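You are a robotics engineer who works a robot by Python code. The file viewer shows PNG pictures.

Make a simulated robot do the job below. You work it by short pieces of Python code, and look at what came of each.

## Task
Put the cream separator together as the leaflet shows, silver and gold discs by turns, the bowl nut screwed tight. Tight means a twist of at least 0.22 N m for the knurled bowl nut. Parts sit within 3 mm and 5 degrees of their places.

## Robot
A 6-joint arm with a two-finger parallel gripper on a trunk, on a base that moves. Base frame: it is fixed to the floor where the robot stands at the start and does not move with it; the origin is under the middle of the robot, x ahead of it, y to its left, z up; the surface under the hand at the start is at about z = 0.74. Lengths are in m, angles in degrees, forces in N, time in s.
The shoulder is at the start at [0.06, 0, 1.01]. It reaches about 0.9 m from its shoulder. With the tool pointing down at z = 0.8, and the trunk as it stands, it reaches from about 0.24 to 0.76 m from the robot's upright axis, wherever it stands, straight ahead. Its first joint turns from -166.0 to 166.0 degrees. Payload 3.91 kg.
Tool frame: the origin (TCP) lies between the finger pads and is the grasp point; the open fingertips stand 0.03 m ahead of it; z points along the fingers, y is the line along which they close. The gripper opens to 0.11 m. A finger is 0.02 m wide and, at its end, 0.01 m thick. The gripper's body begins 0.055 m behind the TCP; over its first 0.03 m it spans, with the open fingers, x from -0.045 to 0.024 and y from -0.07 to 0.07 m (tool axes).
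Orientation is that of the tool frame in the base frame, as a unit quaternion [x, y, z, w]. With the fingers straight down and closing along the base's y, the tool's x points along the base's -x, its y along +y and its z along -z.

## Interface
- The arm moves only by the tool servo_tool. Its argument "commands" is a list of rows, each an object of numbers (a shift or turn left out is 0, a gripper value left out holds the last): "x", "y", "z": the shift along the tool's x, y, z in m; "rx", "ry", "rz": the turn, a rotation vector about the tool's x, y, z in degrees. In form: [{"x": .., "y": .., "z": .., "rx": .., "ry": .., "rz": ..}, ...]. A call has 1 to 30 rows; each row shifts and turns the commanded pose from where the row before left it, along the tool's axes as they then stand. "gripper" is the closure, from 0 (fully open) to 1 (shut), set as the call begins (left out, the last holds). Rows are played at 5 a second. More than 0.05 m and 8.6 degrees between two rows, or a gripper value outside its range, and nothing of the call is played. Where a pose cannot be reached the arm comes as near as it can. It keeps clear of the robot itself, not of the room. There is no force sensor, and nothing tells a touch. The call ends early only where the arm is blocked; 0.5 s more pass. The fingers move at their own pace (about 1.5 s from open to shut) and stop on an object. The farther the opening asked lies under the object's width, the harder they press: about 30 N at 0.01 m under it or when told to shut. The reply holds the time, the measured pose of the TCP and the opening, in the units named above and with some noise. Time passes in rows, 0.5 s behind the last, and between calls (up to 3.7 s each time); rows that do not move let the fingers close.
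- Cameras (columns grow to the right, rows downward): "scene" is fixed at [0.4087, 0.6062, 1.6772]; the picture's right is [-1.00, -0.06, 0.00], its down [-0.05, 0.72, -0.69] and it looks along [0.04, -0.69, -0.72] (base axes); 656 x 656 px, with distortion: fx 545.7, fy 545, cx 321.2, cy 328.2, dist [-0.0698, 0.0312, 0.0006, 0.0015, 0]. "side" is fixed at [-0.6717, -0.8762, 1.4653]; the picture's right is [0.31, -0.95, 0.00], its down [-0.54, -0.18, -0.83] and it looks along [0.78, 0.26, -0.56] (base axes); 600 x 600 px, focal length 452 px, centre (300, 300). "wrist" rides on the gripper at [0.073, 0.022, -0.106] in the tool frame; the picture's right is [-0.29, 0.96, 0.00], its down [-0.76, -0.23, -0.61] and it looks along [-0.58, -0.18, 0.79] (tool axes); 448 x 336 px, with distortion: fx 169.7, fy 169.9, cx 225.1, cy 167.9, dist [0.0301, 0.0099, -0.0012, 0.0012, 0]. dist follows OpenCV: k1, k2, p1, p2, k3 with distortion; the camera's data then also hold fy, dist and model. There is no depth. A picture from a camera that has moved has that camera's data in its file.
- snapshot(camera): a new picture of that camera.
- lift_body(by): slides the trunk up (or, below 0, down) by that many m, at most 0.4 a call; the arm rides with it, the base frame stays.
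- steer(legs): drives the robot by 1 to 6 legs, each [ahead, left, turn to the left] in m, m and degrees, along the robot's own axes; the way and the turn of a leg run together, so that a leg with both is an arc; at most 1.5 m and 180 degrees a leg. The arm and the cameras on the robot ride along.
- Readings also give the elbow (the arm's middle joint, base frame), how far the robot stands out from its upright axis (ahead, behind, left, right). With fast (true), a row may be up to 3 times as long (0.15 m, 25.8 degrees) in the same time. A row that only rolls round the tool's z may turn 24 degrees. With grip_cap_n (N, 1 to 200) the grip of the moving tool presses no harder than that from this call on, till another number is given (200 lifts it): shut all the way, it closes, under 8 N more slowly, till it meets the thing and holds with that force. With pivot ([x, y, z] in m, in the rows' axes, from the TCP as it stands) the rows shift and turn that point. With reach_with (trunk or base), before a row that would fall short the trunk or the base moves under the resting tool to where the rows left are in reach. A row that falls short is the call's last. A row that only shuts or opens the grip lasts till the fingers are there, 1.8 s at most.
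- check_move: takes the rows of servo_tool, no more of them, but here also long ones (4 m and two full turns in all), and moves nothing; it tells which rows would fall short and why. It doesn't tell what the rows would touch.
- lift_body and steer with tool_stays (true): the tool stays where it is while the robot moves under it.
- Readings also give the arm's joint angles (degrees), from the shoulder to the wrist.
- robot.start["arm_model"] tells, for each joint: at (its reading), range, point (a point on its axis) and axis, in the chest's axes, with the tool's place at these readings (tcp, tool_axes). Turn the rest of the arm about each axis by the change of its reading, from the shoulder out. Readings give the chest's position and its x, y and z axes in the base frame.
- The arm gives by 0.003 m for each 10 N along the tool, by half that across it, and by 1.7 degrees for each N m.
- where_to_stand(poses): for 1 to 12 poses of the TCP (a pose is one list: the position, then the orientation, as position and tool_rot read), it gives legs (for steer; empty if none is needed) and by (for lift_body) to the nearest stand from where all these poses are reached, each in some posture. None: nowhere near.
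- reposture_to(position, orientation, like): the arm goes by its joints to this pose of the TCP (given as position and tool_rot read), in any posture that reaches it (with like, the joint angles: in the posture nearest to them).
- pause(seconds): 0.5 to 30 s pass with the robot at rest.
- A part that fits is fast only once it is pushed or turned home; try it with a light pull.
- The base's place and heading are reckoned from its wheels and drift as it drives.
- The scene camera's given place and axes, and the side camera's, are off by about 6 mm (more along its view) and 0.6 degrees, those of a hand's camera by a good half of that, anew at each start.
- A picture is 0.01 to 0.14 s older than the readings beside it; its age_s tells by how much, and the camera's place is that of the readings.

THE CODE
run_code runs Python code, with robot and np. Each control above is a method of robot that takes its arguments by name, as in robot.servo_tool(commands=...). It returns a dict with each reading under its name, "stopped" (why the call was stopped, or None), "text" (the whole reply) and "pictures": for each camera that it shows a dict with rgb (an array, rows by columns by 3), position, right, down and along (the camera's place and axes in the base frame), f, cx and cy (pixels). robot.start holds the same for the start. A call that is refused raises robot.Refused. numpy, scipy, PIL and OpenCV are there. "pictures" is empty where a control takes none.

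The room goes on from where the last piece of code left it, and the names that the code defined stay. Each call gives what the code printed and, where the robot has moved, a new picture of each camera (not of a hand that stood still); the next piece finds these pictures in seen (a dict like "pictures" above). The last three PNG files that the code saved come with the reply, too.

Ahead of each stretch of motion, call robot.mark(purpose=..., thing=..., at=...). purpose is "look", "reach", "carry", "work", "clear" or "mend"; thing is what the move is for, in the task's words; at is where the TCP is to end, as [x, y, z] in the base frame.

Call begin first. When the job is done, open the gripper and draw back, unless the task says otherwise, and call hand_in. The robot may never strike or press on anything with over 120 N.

Request:
begin()

```text
The code runs in /workdir/runs/start0.
t: 0.0
position: [0.2348, -0.3202, 1.1325]
tool_rot: [0.0, 1.0, 0.0, 0.0]
gripper_width: 0.1099
joint angles: [61.4, 9.4, 0.0, 81.7, 0.0, 88.9, -61.4]
elbow: [0.0747, -0.0229, 1.3733]
trunk travel left (down, up): [-0.45, 0.14]
robot x, y, heading: [-0.0043, -0.0005, 0.0]
stands out: [0.296, 0.296, 0.296, 0.391]
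chest position: [0.0005, -0.0007, 1.0093]
chest axes: [[1.0, 0.0, 0.0], [0.0, 1.0, 0.0001], [0.0, -0.0001, 1.0]]
at 0 s; pictures: scene, wrist, side
```

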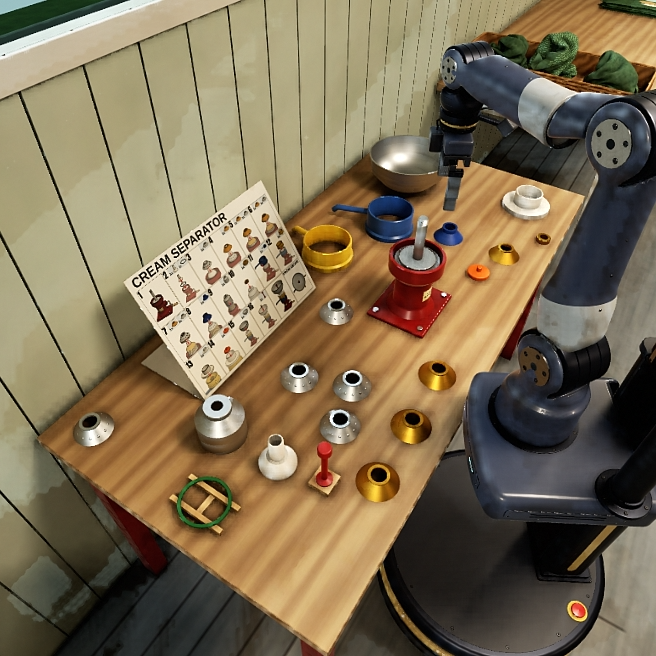

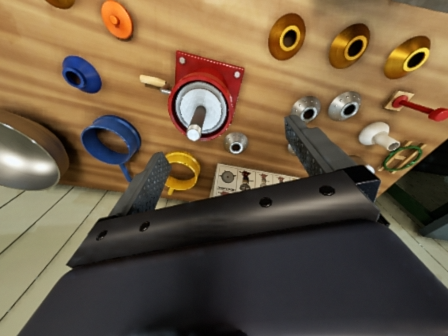

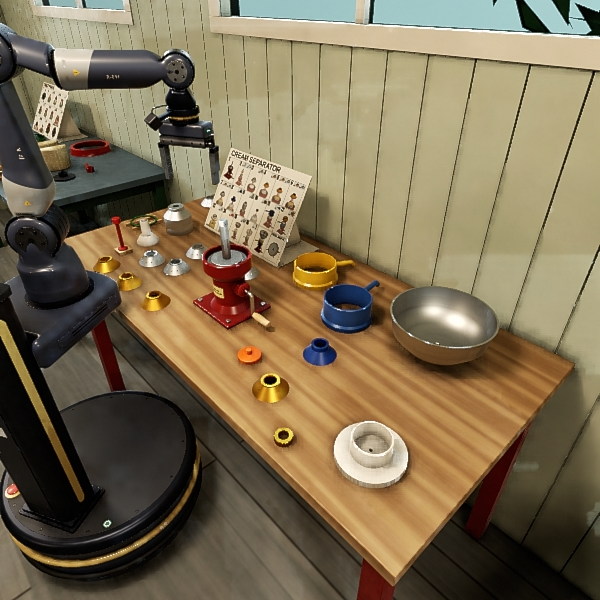

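```python
import numpy as np, cv2, json
from PIL import Image
S=robot.start
print(S.keys())
for k,v in S.items():
    if k not in('pictures',): print(k, v)
for c,p in S['pictures'].items():
    print(c,{k:(v if k!='rgb' else v.shape) for k,v in p.items()})
def crop(img,box,scale,name):
    x0,y0,x1,y1=box
    im=Image.fromarray(img[y0:y1,x0:x1]).resize((int((x1-x0)*scale),int((y1-y0)*scale)),Image.LANCZOS)
    im.save(name)
crop(S['pictures']['scene']['rgb'],(115,170,325,410),5,'a.png')
crop(S['pictures']['side']['rgb'],(195,140,320,275),8,'b.png')
```

```text
dict_keys(['stopped', 'text', 't', 'position', 'tool_rot', 'gripper_width', 'joint angles', 'elbow', 'trunk travel left (down, up)', 'robot x, y, heading', 'stands out', 'chest position', 'chest axes', 'pictures', 'arm_model'])
stopped None
text t: 0.0
position: [0.2348, -0.3202, 1.1325]
tool_rot: [0.0, 1.0, 0.0, 0.0]
gripper_width: 0.1099
joint angles: [61.4, 9.4, 0.0, 81.7, 0.0, 88.9, -61.4]
elbow: [0.0747, -0.0229, 1.3733]
trunk travel left (down, up): [-0.45, 0.14]
robot x, y, heading: [-0.0043, -0.0005, 0.0]
stands out: [0.296, 0.296, 0.296, 0.391]
chest position: [0.0005, -0.0007, 1.0093]
chest axes: [[1.0, 0.0, 0.0], [0.0, 1.0, 0.0001], [0.0, -0.0001, 1.0]]
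t 0.0
position [0.2348, -0.3202, 1.1325]
tool_rot [0.0, 1.0, 0.0, 0.0]
gripper_width 0.1099
joint angles [61.4, 9.4, 0.0, 81.7, 0.0, 88.9, -61.4]
elbow [0.0747, -0.0229, 1.3733]
trunk travel left (down, up) [-0.45, 0.14]
robot x, y, heading [-0.0043, -0.0005, 0.0]
stands out [0.296, 0.296, 0.296, 0.391]
chest position [0.0005, -0.0007, 1.0093]
chest axes [[1.0, 0.0, 0.0], [0.0, 1.0, 0.0001], [0.0, -0.0001, 1.0]]
arm_model {'at': [61.4, 9.41, 0.0, 81.67, 0.0, 88.92, -61.4], 'range': [[-164.0, 164.0], [-84.0, 118.0], [0.0, 0.0], [2.0, 152.0], [-164.0, 164.0], [-115.0, 115.0], [-172.0, 172.0]], 'point': [[0.06, 0.0001, -0.1655], [0.06, 0.0001, 0.0002], [0.0685, -0.0155, 0.1079], [0.0743, -0.0261, 0.3642], [0.1255, -0.12, 0.3322], [0.2348, -0.3206, 0.3279], [0.2348, -0.3206, 0.2579]], 'axis': [[0.0, -0.0001, -1.0], [0.878, 0.4787, 0.0], [0.0, 0.0, 0.0], [0.878, 0.4787, 0.0], [0.4786, -0.8778, -0.0188], [0.878, 0.4787, -0.0001], [-0.0001, -0.0001, -1.0]], 'slides': [False, False, False, False, False, False, False], 'tcp': [0.2348, -0.3206, 0.1229], 'tool_axes': [[-1.0, 0.0, 0.0001], [0.0, 1.0, -0.0001], [-0.0001, -0.0001, -1.0]]}
scene {'position': array([0.4087, 0.6062, 1.6772]), 'right': array([-0.9979, -0.0644,  0.    ]), 'down': array([-0.0466,  0.723 , -0.6893]), 'along': array([ 0.0444, -0.6878, -0.7245]), 'f': 545.7, 'cx': 321.2, 'cy': 328.2, 'fy': 545.0, 'dist': array([-0.0698,  0.0312,  0.0006,  0.0015,  0.    ]), 'model': 'radial', 'age_s': 0.112, 'rgb': (656, 656, 3)}
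wrist {'position': array([ 0.1623, -0.2978,  1.2382]), 'right': array([ 2.901e-01,  9.570e-01, -4.000e-04]), 'down': array([ 0.7596, -0.23  ,  0.6084]), 'along': array([ 0.5821, -0.1768, -0.7936]), 'f': 169.7, 'cx': 225.1, 'cy': 167.9, 'fy': 169.9, 'dist': array([ 0.0301,  0.0099, -0.0012,  0.0012,  0.    ]), 'model': 'radial', 'age_s': 0.095, 'rgb': (336, 448, 3)}
side {'position': array([-0.6717, -0.8762,  1.4653]), 'right': array([ 0.3116, -0.9502,  0.    ]), 'down': array([-0.5361, -0.1758, -0.8257]), 'along': array([ 0.7846,  0.2573, -0.5641]), 'f': 452.3, 'cx': 300.0, 'cy': 300.0, 'age_s': 0.091, 'rgb': (600, 600, 3)}
at 0 s; pictures: a.png, b.png
```

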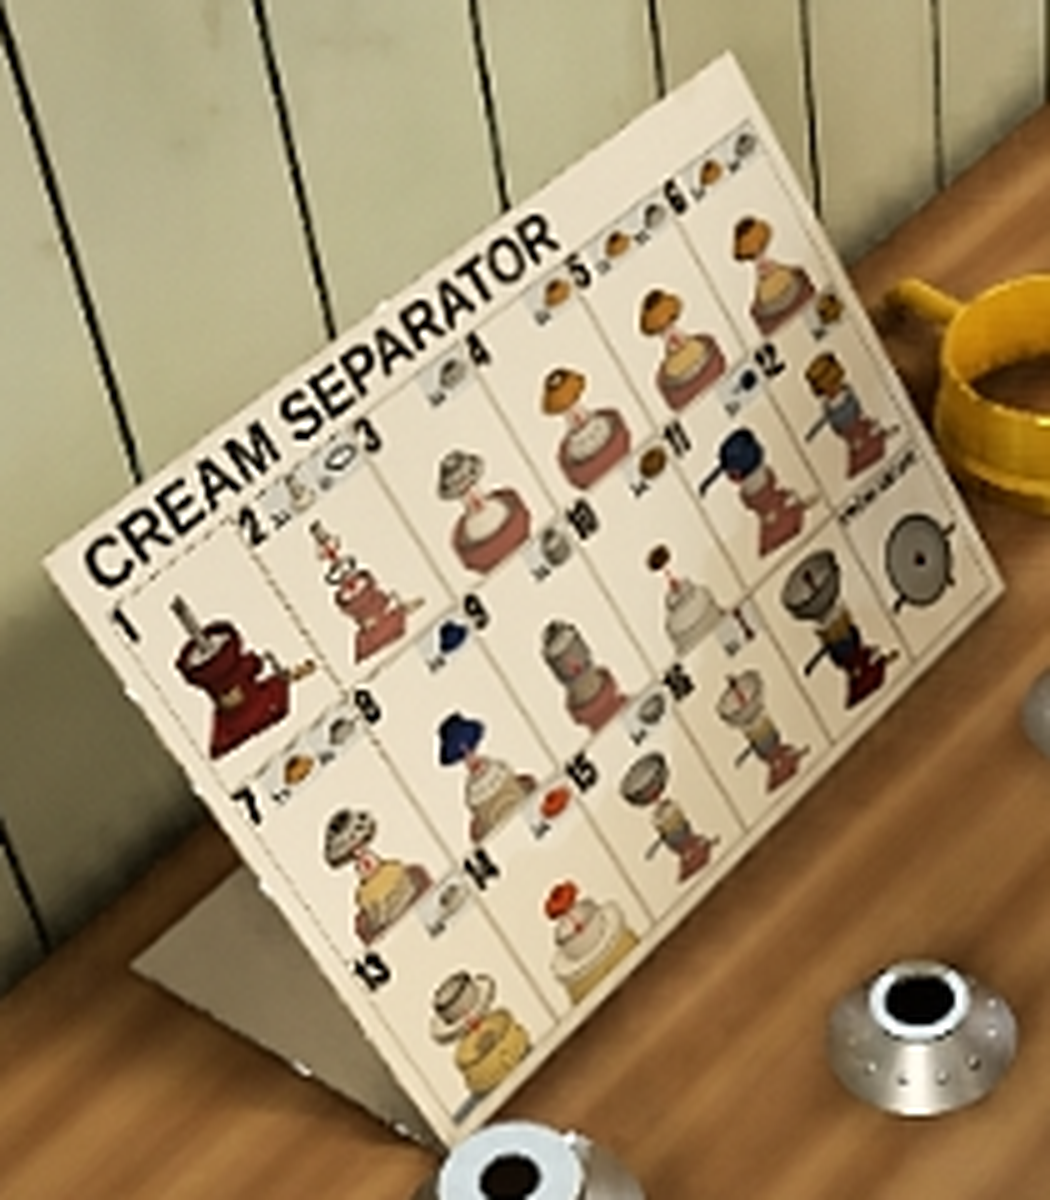

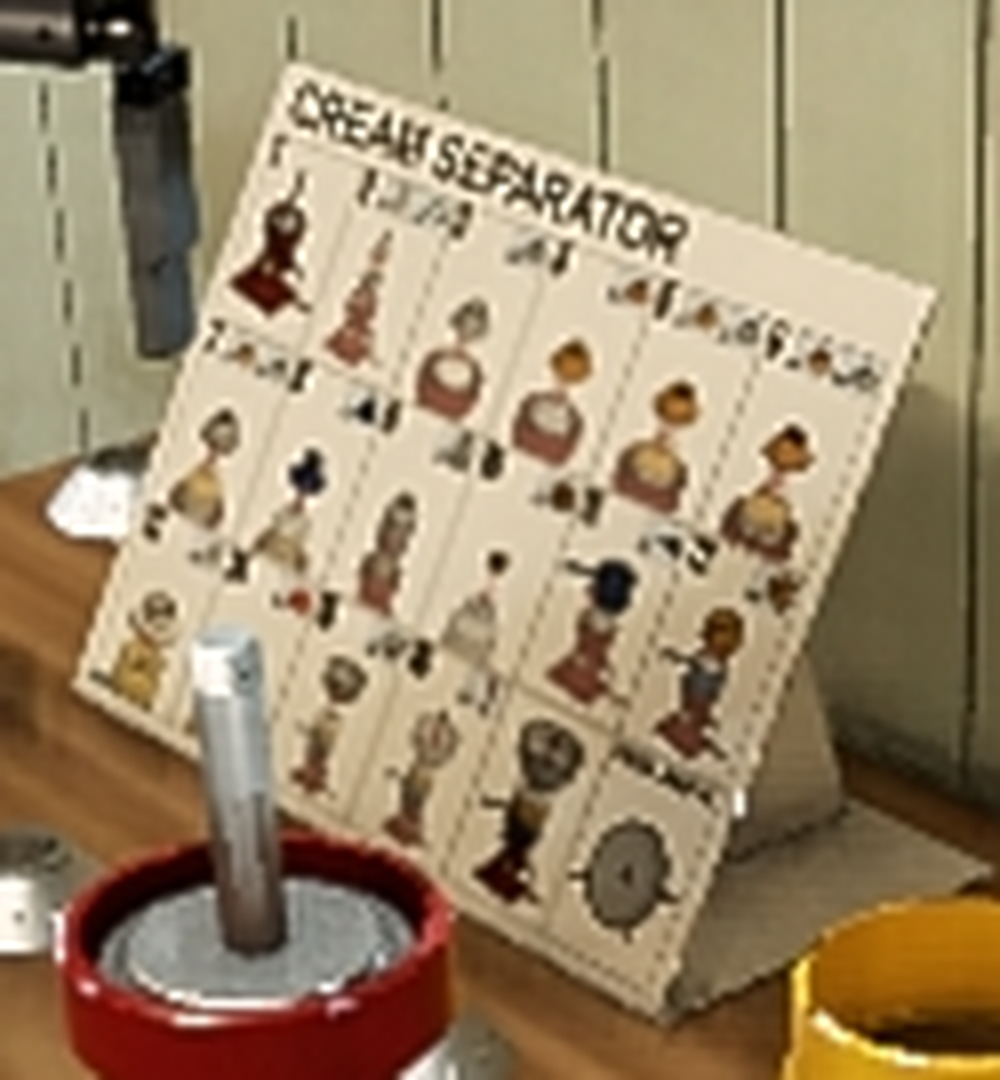

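```python
def avg(cam,n=8):
    ims=[]
    for i in range(n):
        r=robot.snapshot(camera=cam)
        p=r['pictures'][cam]; ims.append(p['rgb'].astype(float))
    p=dict(p); p['rgb']=np.clip(np.mean(ims,0),0,255).astype(np.uint8)
    return p,r
sc0,r=avg('scene',10); sd0,r=avg('side',10); wr0,r=avg('wrist',6)
print(r['text'])
crop(sc0['rgb'],(60,340,470,560),3.5,'a.png')
crop(sc0['rgb'],(280,120,590,350),4.5,'b.png')
crop(sd0['rgb'],(180,200,520,500),4,'c.png')
```

```text
taken
at 0 s; pictures: a.png, b.png, c.png
```

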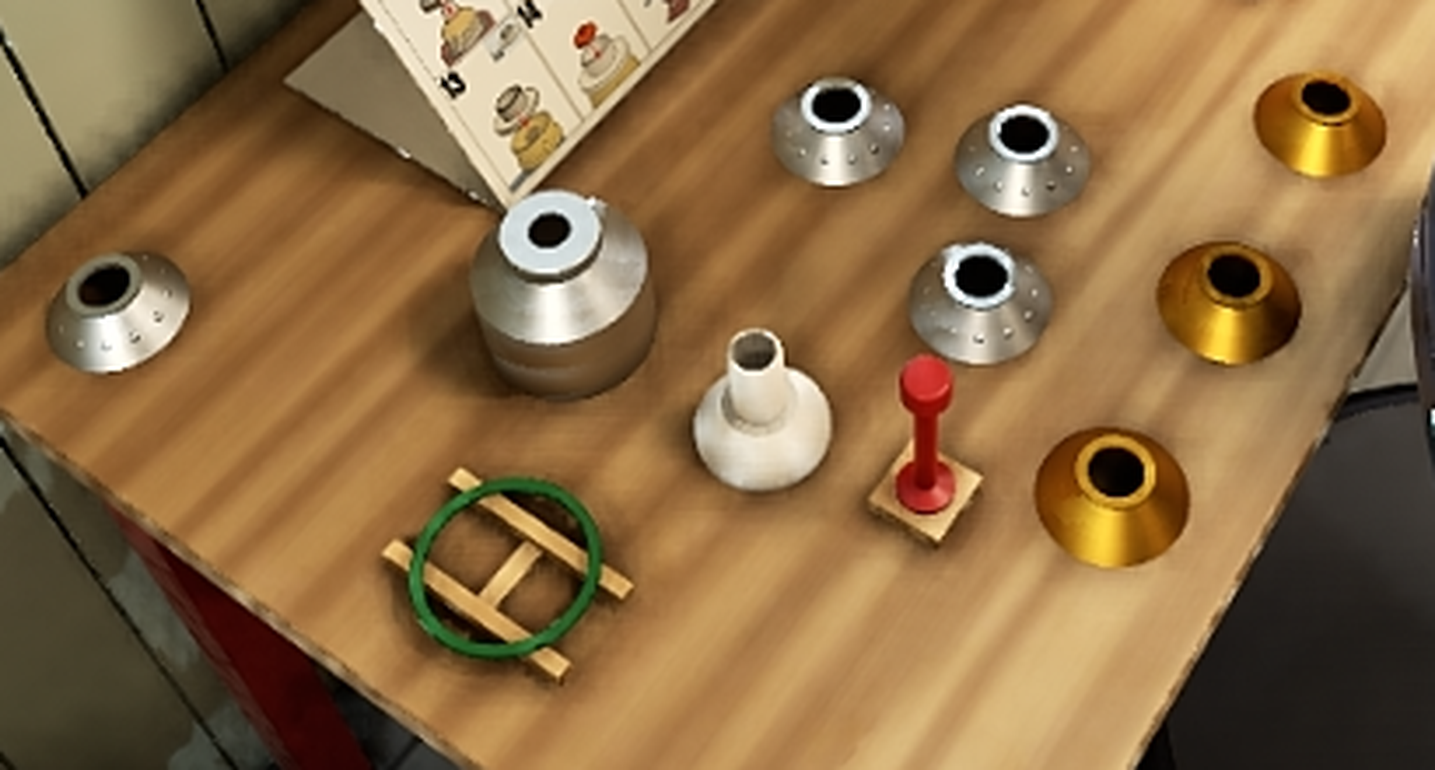

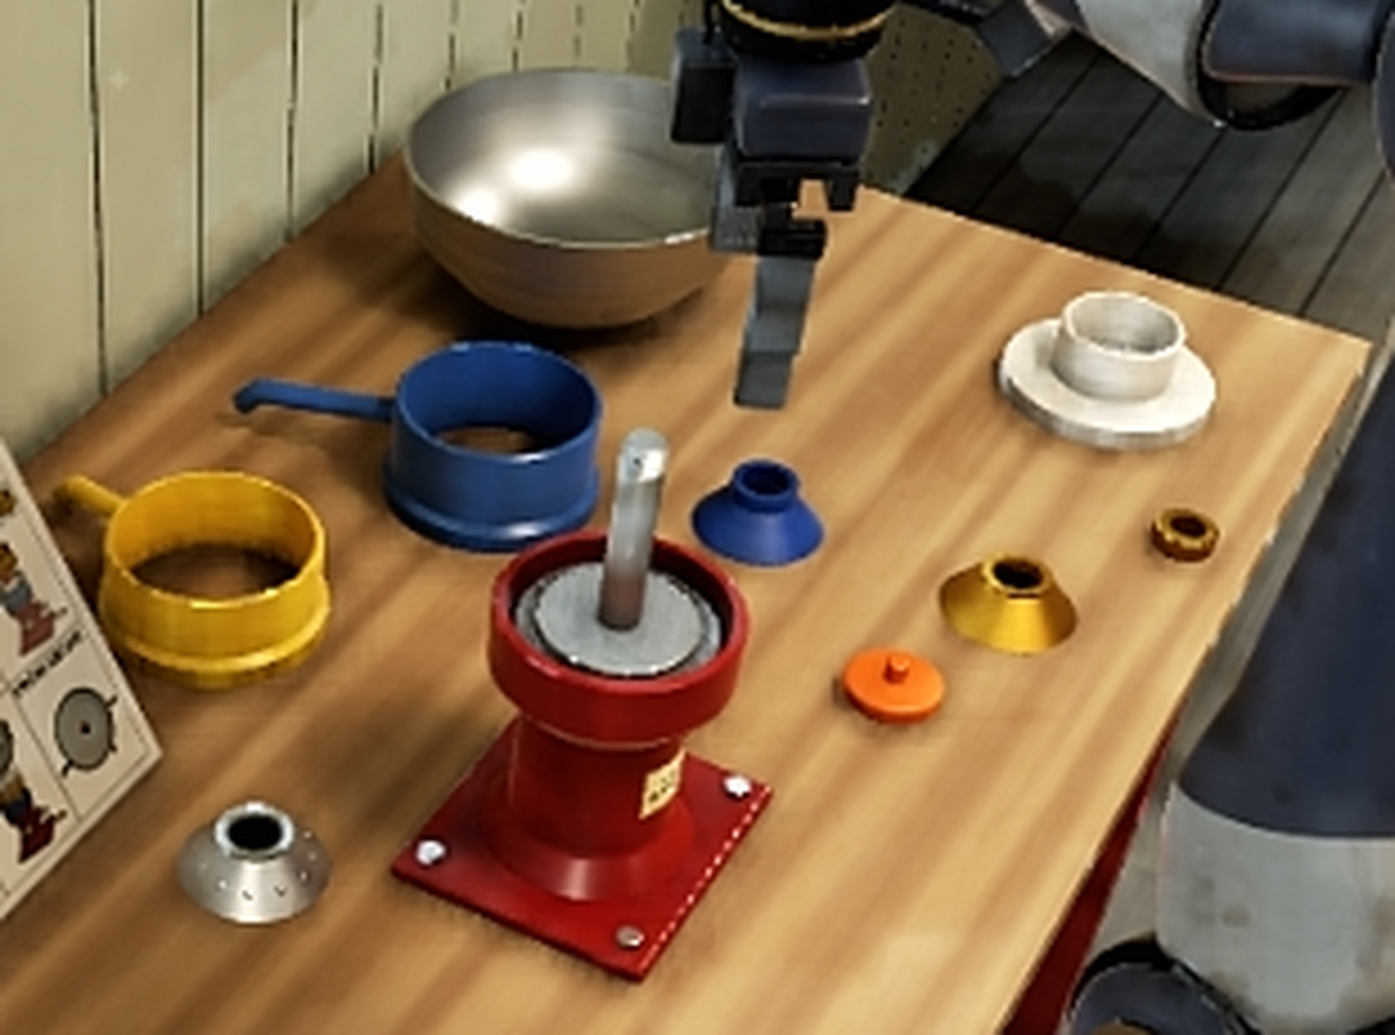

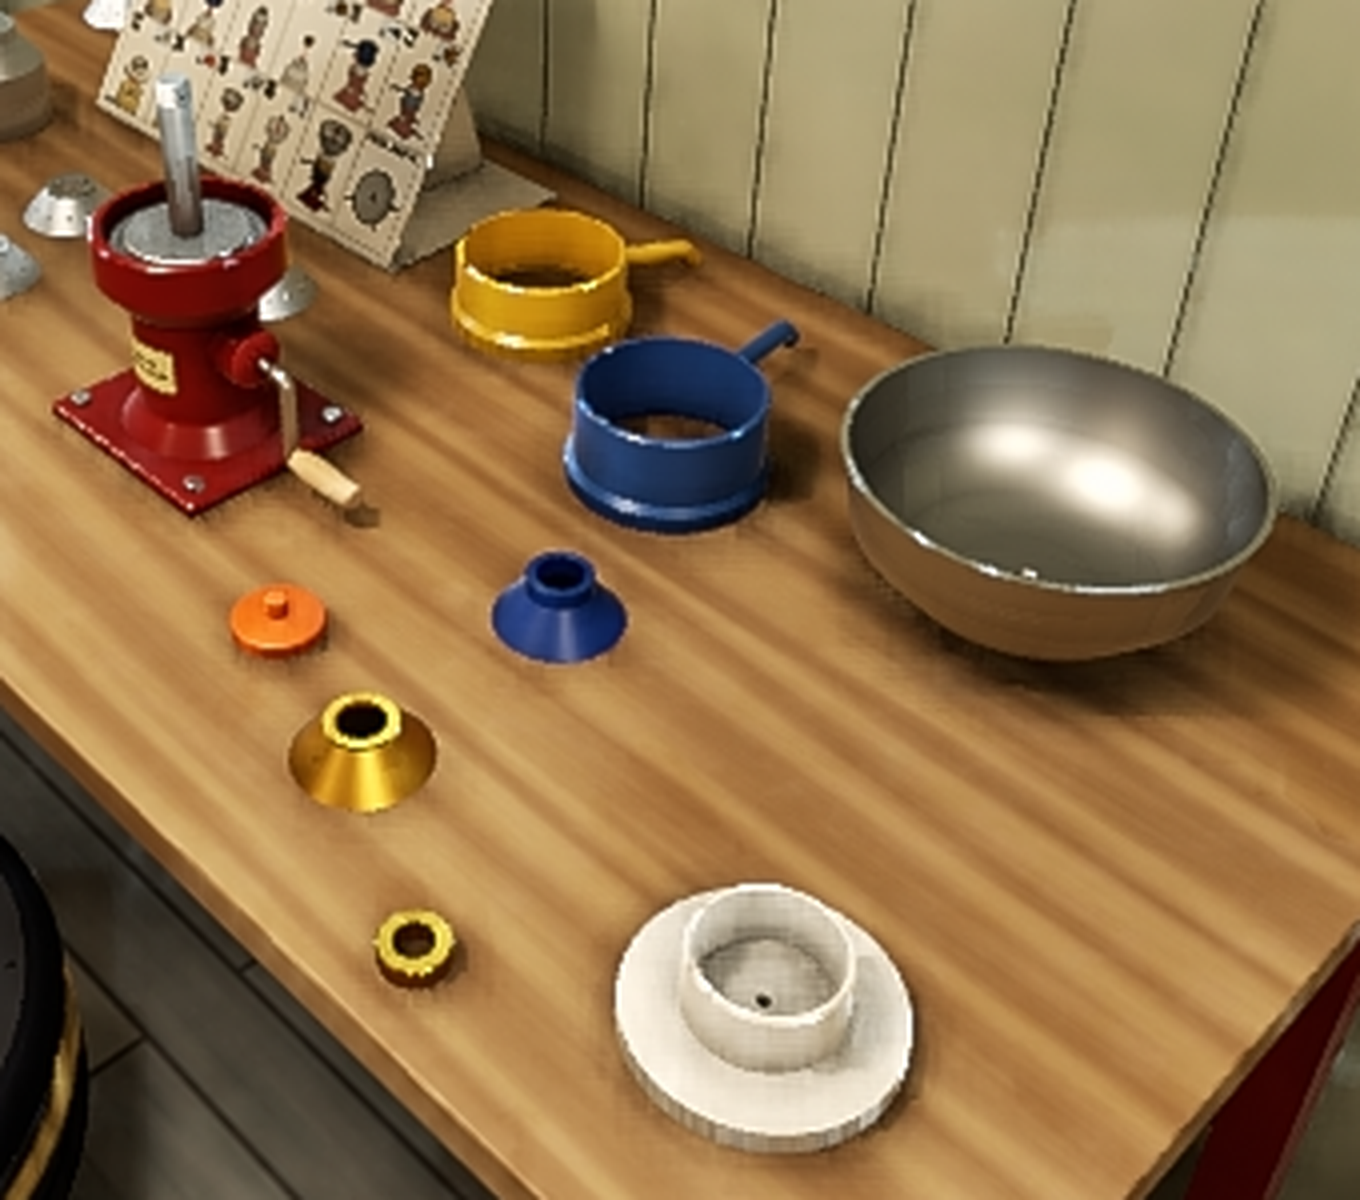

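```python
from scipy.spatial.transform import Rotation as Rot
from scipy.optimize import least_squares
class Cam:
    def __init__(s,p):
        s.pos=np.array(p['position'],float)
        R=np.array([p['right'],p['down'],p['along']],float)
        u,_,vt=np.linalg.svd(R); s.R=u@vt   # world->cam
        s.K=np.array([[p['f'],0,p['cx']],[0,p.get('fy',p['f']),p['cy']],[0,0,1.]])
        s.dist=np.array(p.get('dist',np.zeros(5)),float)
        s.rgb=p['rgb']
    def proj(s,X):
        X=np.atleast_2d(np.array(X,float))
        Xc=(X-s.pos)@s.R.T
        x=Xc[:,0]/Xc[:,2]; y=Xc[:,1]/Xc[:,2]
        k1,k2,p1,p2,k3=s.dist
        r2=x*x+y*y; f=1+k1*r2+k2*r2*r2+k3*r2**3
        xd=x*f+2*p1*x*y+p2*(r2+2*x*x); yd=y*f+p1*(r2+2*y*y)+2*p2*x*y
        return np.stack([s.K[0,0]*xd+s.K[0,2],s.K[1,1]*yd+s.K[1,2]],1)
    def ray(s,uv):
        uv=np.atleast_2d(np.array(uv,float))
        n=cv2.undistortPointsIter(uv.reshape(-1,1,2),s.K,s.dist,None,None,(cv2.TERM_CRITERIA_COUNT|cv2.TERM_CRITERIA_EPS,50,1e-9)).reshape(-1,2)
        d=np.c_[n,np.ones(len(n))]@s.R
        return d/np.linalg.norm(d,axis=1,keepdims=True)
    def onz(s,uv,z):
        d=s.ray(uv); t=(z-s.pos[2])/d[:,2]
        return s.pos+d*t[:,None]
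def tri(obs):
    A=np.zeros((3,3));b=np.zeros(3)
    for c,uv in obs:
        d=c.ray(uv)[0]; M=np.eye(3)-np.outer(d,d); A+=M; b+=M@c.pos
    X=np.linalg.solve(A,b)
    return X,[np.round(c.proj(X)[0]-np.array(uv),1) for c,uv in obs]
SC=Cam(sc0); SD=Cam(sd0); WR=Cam(wr0)
# leaflet corners
lc_sc=np.array([[115+43/5,170+562/5],[115+727/5,170+50/5],[115+1005/5,170+592/5],[115+450/5,170+1147/5]])-0.5
lc_sd=np.array([[195+285/8,140+62/8],[195+938/8,140+290/8],[195+668/8,140+1025/8],[195+72/8,140+686/8]])-0.5
L=[]
for a,b in zip(lc_sc,lc_sd):
    X,e=tri([(SC,a),(SD,b)]); L.append(X); print(X.round(4),e)
L=np.array(L)
print(np.linalg.norm(L[0]-L[1]),np.linalg.norm(L[1]-L[2]))
def rectify(cam,corners_px,W,H):
    n=cv2.undistortPoints(corners_px.reshape(-1,1,2).astype(float),cam.K,cam.dist).reshape(-1,2)
    Hm=cv2.getPerspectiveTransform(np.float32([[0,0],[W,0],[W,H],[0,H]]),np.float32(n))
    g=np.stack(np.meshgrid(np.arange(W),np.arange(H)),-1).reshape(-1,2).astype(float)
    q=np.c_[g,np.ones(len(g))]@Hm.T; q/=q[:,2:]
    uv=cam.proj(q@cam.R+cam.pos).astype(np.float32).reshape(H,W,2)
    return cv2.remap(cam.rgb,uv[...,0],uv[...,1],cv2.INTER_LANCZOS4)
Image.fromarray(rectify(SC,lc_sc,1500,1150)).save('a.png')
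Image.fromarray(rectify(SD,lc_sd,1200,920)).save('b.png')
crop(wr0['rgb'],(0,0,448,230),3.5,'c.png')
```

```text
[ 0.8244 -0.1234  1.004 ] [array([1.2, 2. ]), array([ 0.6, -1. ])]
[ 0.6201 -0.492   1.005 ] [array([0.6, 1.4]), array([ 0.6, -1. ])]
[ 0.4891 -0.4227  0.7405] [array([0.2, 0.3]), array([ 0.2, -0.2])]
[ 0.6941 -0.0526  0.7456] [array([1.4, 1.9]), array([ 0.9, -0.9])]
0.4214521789453603 0.30320060432308193
at 0 s; pictures: a.png, b.png, c.png
```

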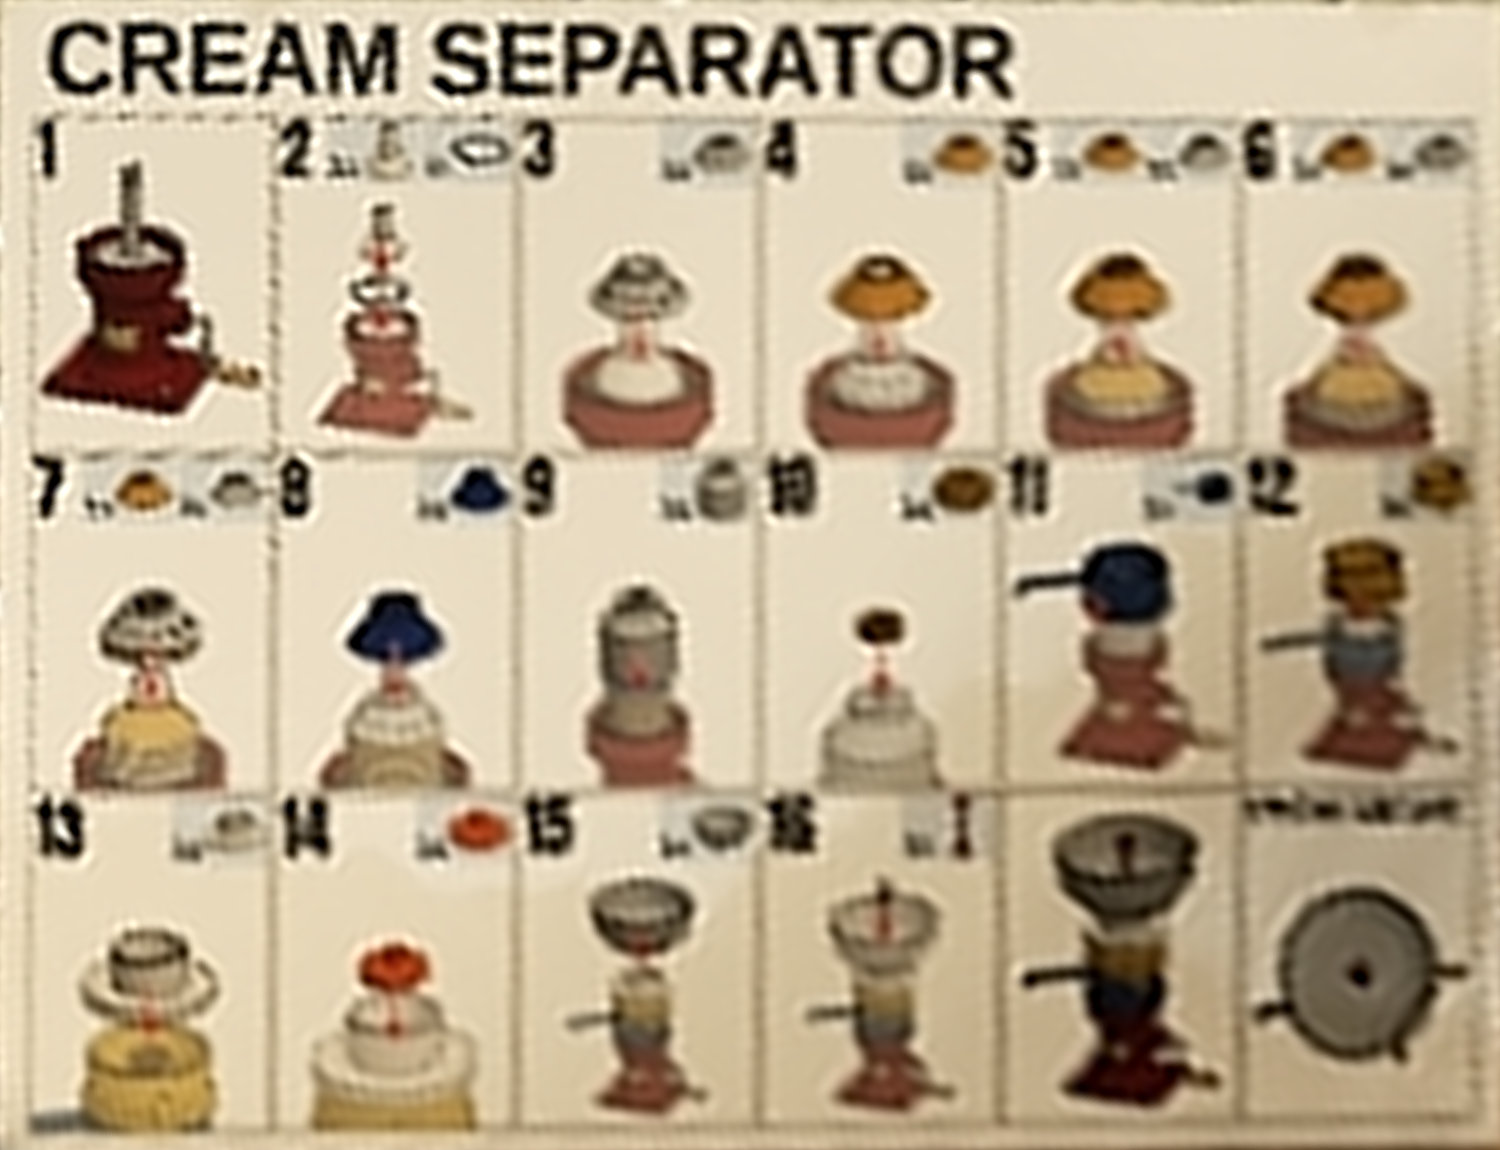

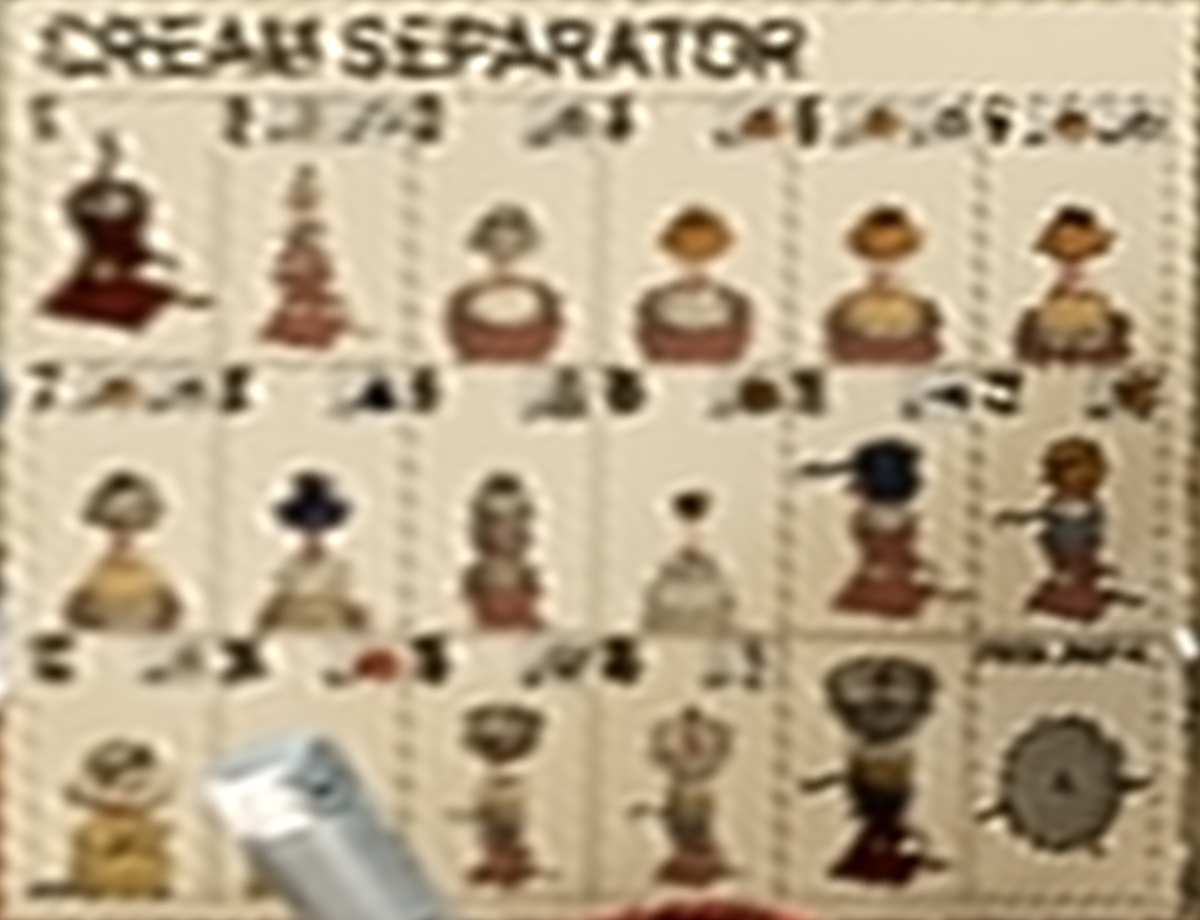

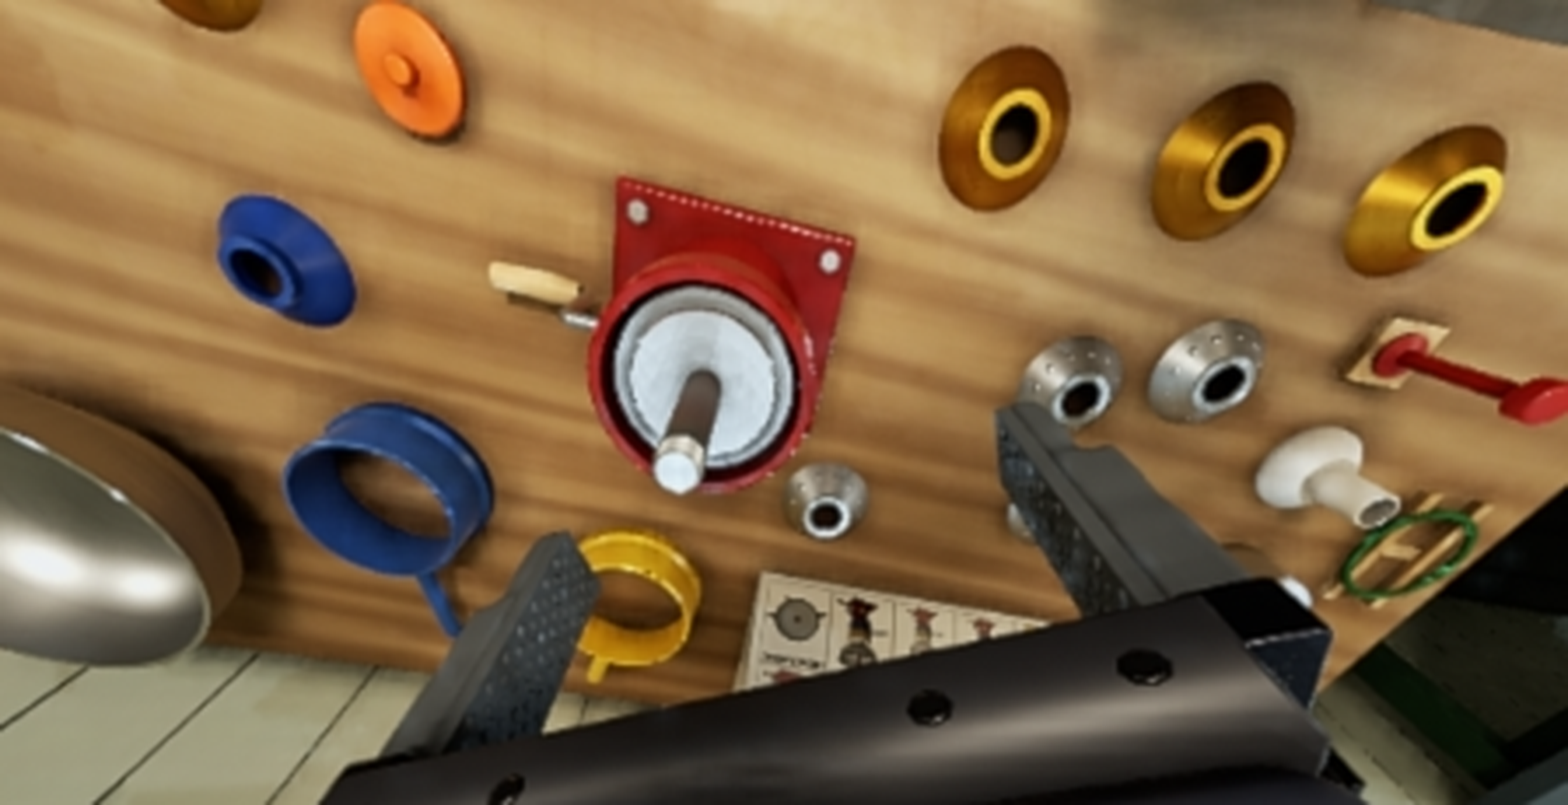

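```python
def gcrop(img,box,scale,name=None,step=10,pts=None,lines=None):
    # enlarged crop with tick labels in source pixel coords (pixel centre = integer)
    x0,y0,x1,y1=[int(v) for v in box]
    x0=max(x0,0);y0=max(y0,0);x1=min(x1,img.shape[1]);y1=min(y1,img.shape[0])
    im=cv2.resize(img[y0:y1,x0:x1],None,fx=scale,fy=scale,interpolation=cv2.INTER_CUBIC).copy()
    f=lambda u,v:((u-x0+0.5)*scale-0.5,(v-y0+0.5)*scale-0.5)
    if step:
      for u in range((x0//step+1)*step,x1,step):
        X=int(round(f(u,0)[0])); cv2.line(im,(X,0),(X,8),(255,255,255),1); cv2.putText(im,str(u),(X-12,20),0,0.38,(0,255,255),1,cv2.LINE_AA)
      for v in range((y0//step+1)*step,y1,step):
        Y=int(round(f(0,v)[1])); cv2.line(im,(0,Y),(8,Y),(255,255,255),1); cv2.putText(im,str(v),(10,Y+4),0,0.38,(0,255,255),1,cv2.LINE_AA)
    if pts is not None:
        for u,v in pts:
            X,Y=f(u,v); cv2.drawMarker(im,(int(round(X)),int(round(Y))),(0,255,0),cv2.MARKER_CROSS,9,1)
    if lines is not None:
        for i,l in enumerate(lines):
            P=np.array([f(u,v) for u,v in l])
            for q in P:
                if np.all(np.isfinite(q)) and abs(q).max()<1e4: cv2.circle(im,(int(q[0]*16),int(q[1]*16)),14,[(0,255,0),(255,0,255),(0,255,255),(255,0,0)][i%4],-1,cv2.LINE_AA,4)
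    if name: Image.fromarray(im).save(name)
    return im
def A(x,y): return np.array([60+x/3.5-.5,340+y/3.5-.5])
def B(x,y): return np.array([280+x/4.5-.5,120+y/4.5-.5])
def C(x,y): return np.array([180+x/4-.5,200+y/4-.5])
def W(x,y): return np.array([x/3.5-.5,y/3.5-.5])
gcrop(sd0['rgb'],(80,185,270,330),7,'a.png')
pts={
'spindle':[(SC,B(645,443)),(SD,C(173,80)),(WR,W(678,470))],
'boltA':[(SC,B(737,786)),(SD,C(194,484)),(WR,W(638,211))],
'boltB':[(SC,B(629,937)),(SD,C(81,397)),(WR,W(829,260))],
'float':[(SC,B(898,660)),(SD,C(275,596)),(WR,W(398,70))],
'blue':[(SC,B(765,480)),(SD,C(560,572)),(WR,W(254,270))],
'g4':[(SC,B(1017,574)),(SD,C(361,719))],
'nut':[(SC,B(1186,526)),(SD,C(414,939))],
'chamber':[(SC,B(1122,324)),(SD,C(769,952))],
'bsp':[(SC,B(498,399)),(SD,C(672,390)),(WR,W(370,507))],
'ysp':[(SC,B(216,537)),(SD,C(541,249))],
'g1':[(SC,A(1325,98)),(WR,W(1015,133))],
'g2':[(SC,A(1233,274)),(WR,W(1245,167))],
'g3':[(SC,A(1115,471)),(WR,W(1457,208))],
's1':[(SC,B(254,830)),(WR,W(826,516))],
's2':[(SC,A(1023,132)),(WR,W(1080,400))],
's3':[(SC,A(979,274)),(WR,W(1225,382))],
'dist':[(SC,A(755,349)),(WR,W(1379,511))],
}
for k,o in pts.items():
    X,e=tri(o); print(k,X.round(4),e)
```

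```text
spindle [ 0.2556 -0.3746  1.0008] [array([-0.3, -0.1]), array([ 1.4, -1.1]), array([ 1.2, -3.1])]
boltA [ 0.1716 -0.4061  0.7551] [array([-0.7, -0.2]), array([ 1.7, -0.7]), array([ 0.8, -3. ])]
boltB [ 0.2377 -0.2878  0.7545] [array([-0.6, -0.6]), array([ 1.7, -0.2]), array([ 1.6, -2.5])]
float [ 0.0722 -0.5073  0.7667] [array([-1. , -0.1]), array([ 1.7, -0.8]), array([-0.1, -4.2])]
blue [ 0.1336 -0.6637  0.7776] [array([-0.5, -0.1]), array([ 1.2, -0.9]), array([ 0.2, -2.1])]
g4 [-0.0131 -0.5911  0.7685] [array([0., 0.]), array([ 0., -0.])]
nut [-0.1341 -0.6651  0.7562] [array([-0.1, -0.1]), array([-0.1,  0.1])]
chamber [-0.1186 -0.8329  0.7945] [array([0.2, 0.2]), array([ 0.3, -0.3])]
bsp [ 0.2976 -0.6916  0.8091] [array([0.7, 0.3]), array([ 1.1, -0.9]), array([ 1. , -0.4])]
ysp [ 0.4656 -0.5512  0.7985] [array([0.5, 0.8]), array([ 0.5, -0.6])]
g1 [ 0.2064 -0.1639  0.76  ] [array([-1.4, -0.4]), array([ 0.3, -1.8])]
g2 [ 0.2698 -0.0278  0.7612] [array([-1.3, -0.4]), array([ 0.6, -1.5])]
g3 [0.3381 0.1012 0.7602] [array([-1.3, -0.5]), array([ 0.9, -1.5])]
s1 [ 0.4361 -0.3457  0.7642] [array([-0.7, -0.7]), array([ 0.2, -0.7])]
s2 [ 0.393  -0.1244  0.7621] [array([-1.2, -0.7]), array([ 0.3, -1.1])]
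s3 [ 0.4141 -0.0187  0.7613] [array([-0.6, -0.4]), array([ 0.2, -0.6])]
dist [0.5294 0.073  0.8165] [array([-1. , -0.7]), array([ 0.4, -0.8])]
at 0 s; pictures: a.png
```

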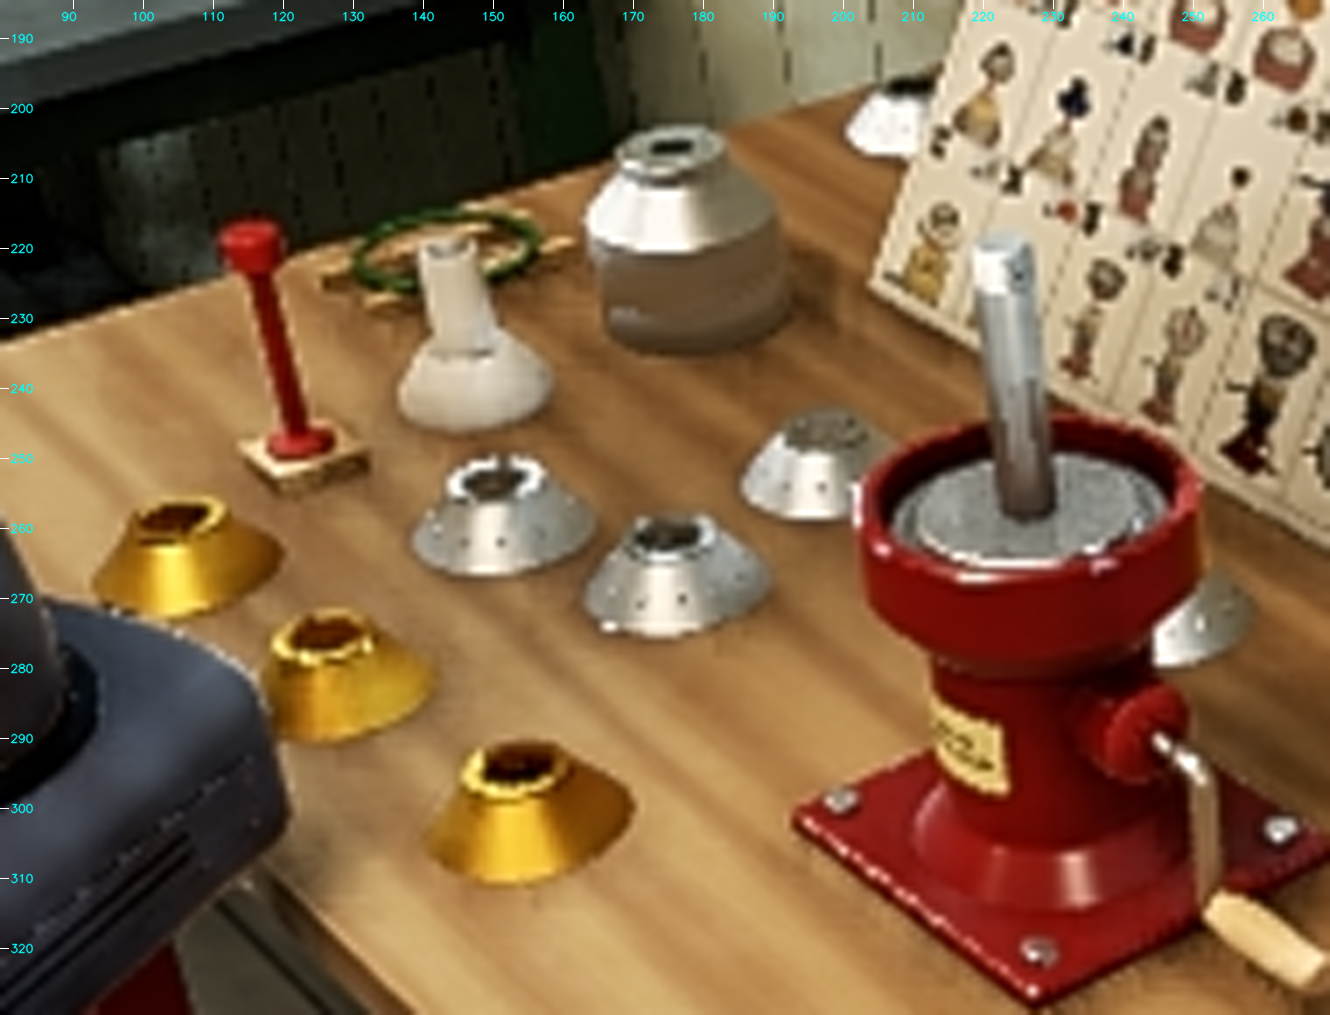

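```python
gcrop(sc0['rgb'],(375,205,460,300),13,'a.png',step=5)
gcrop(wr0['rgb'],(160,65,245,150),13,'b.png',step=5)
gcrop(sc0['rgb'],(160,385,350,545),7,'c.png',step=10)
```

```text
at 0 s; pictures: a.png, b.png, c.png
```

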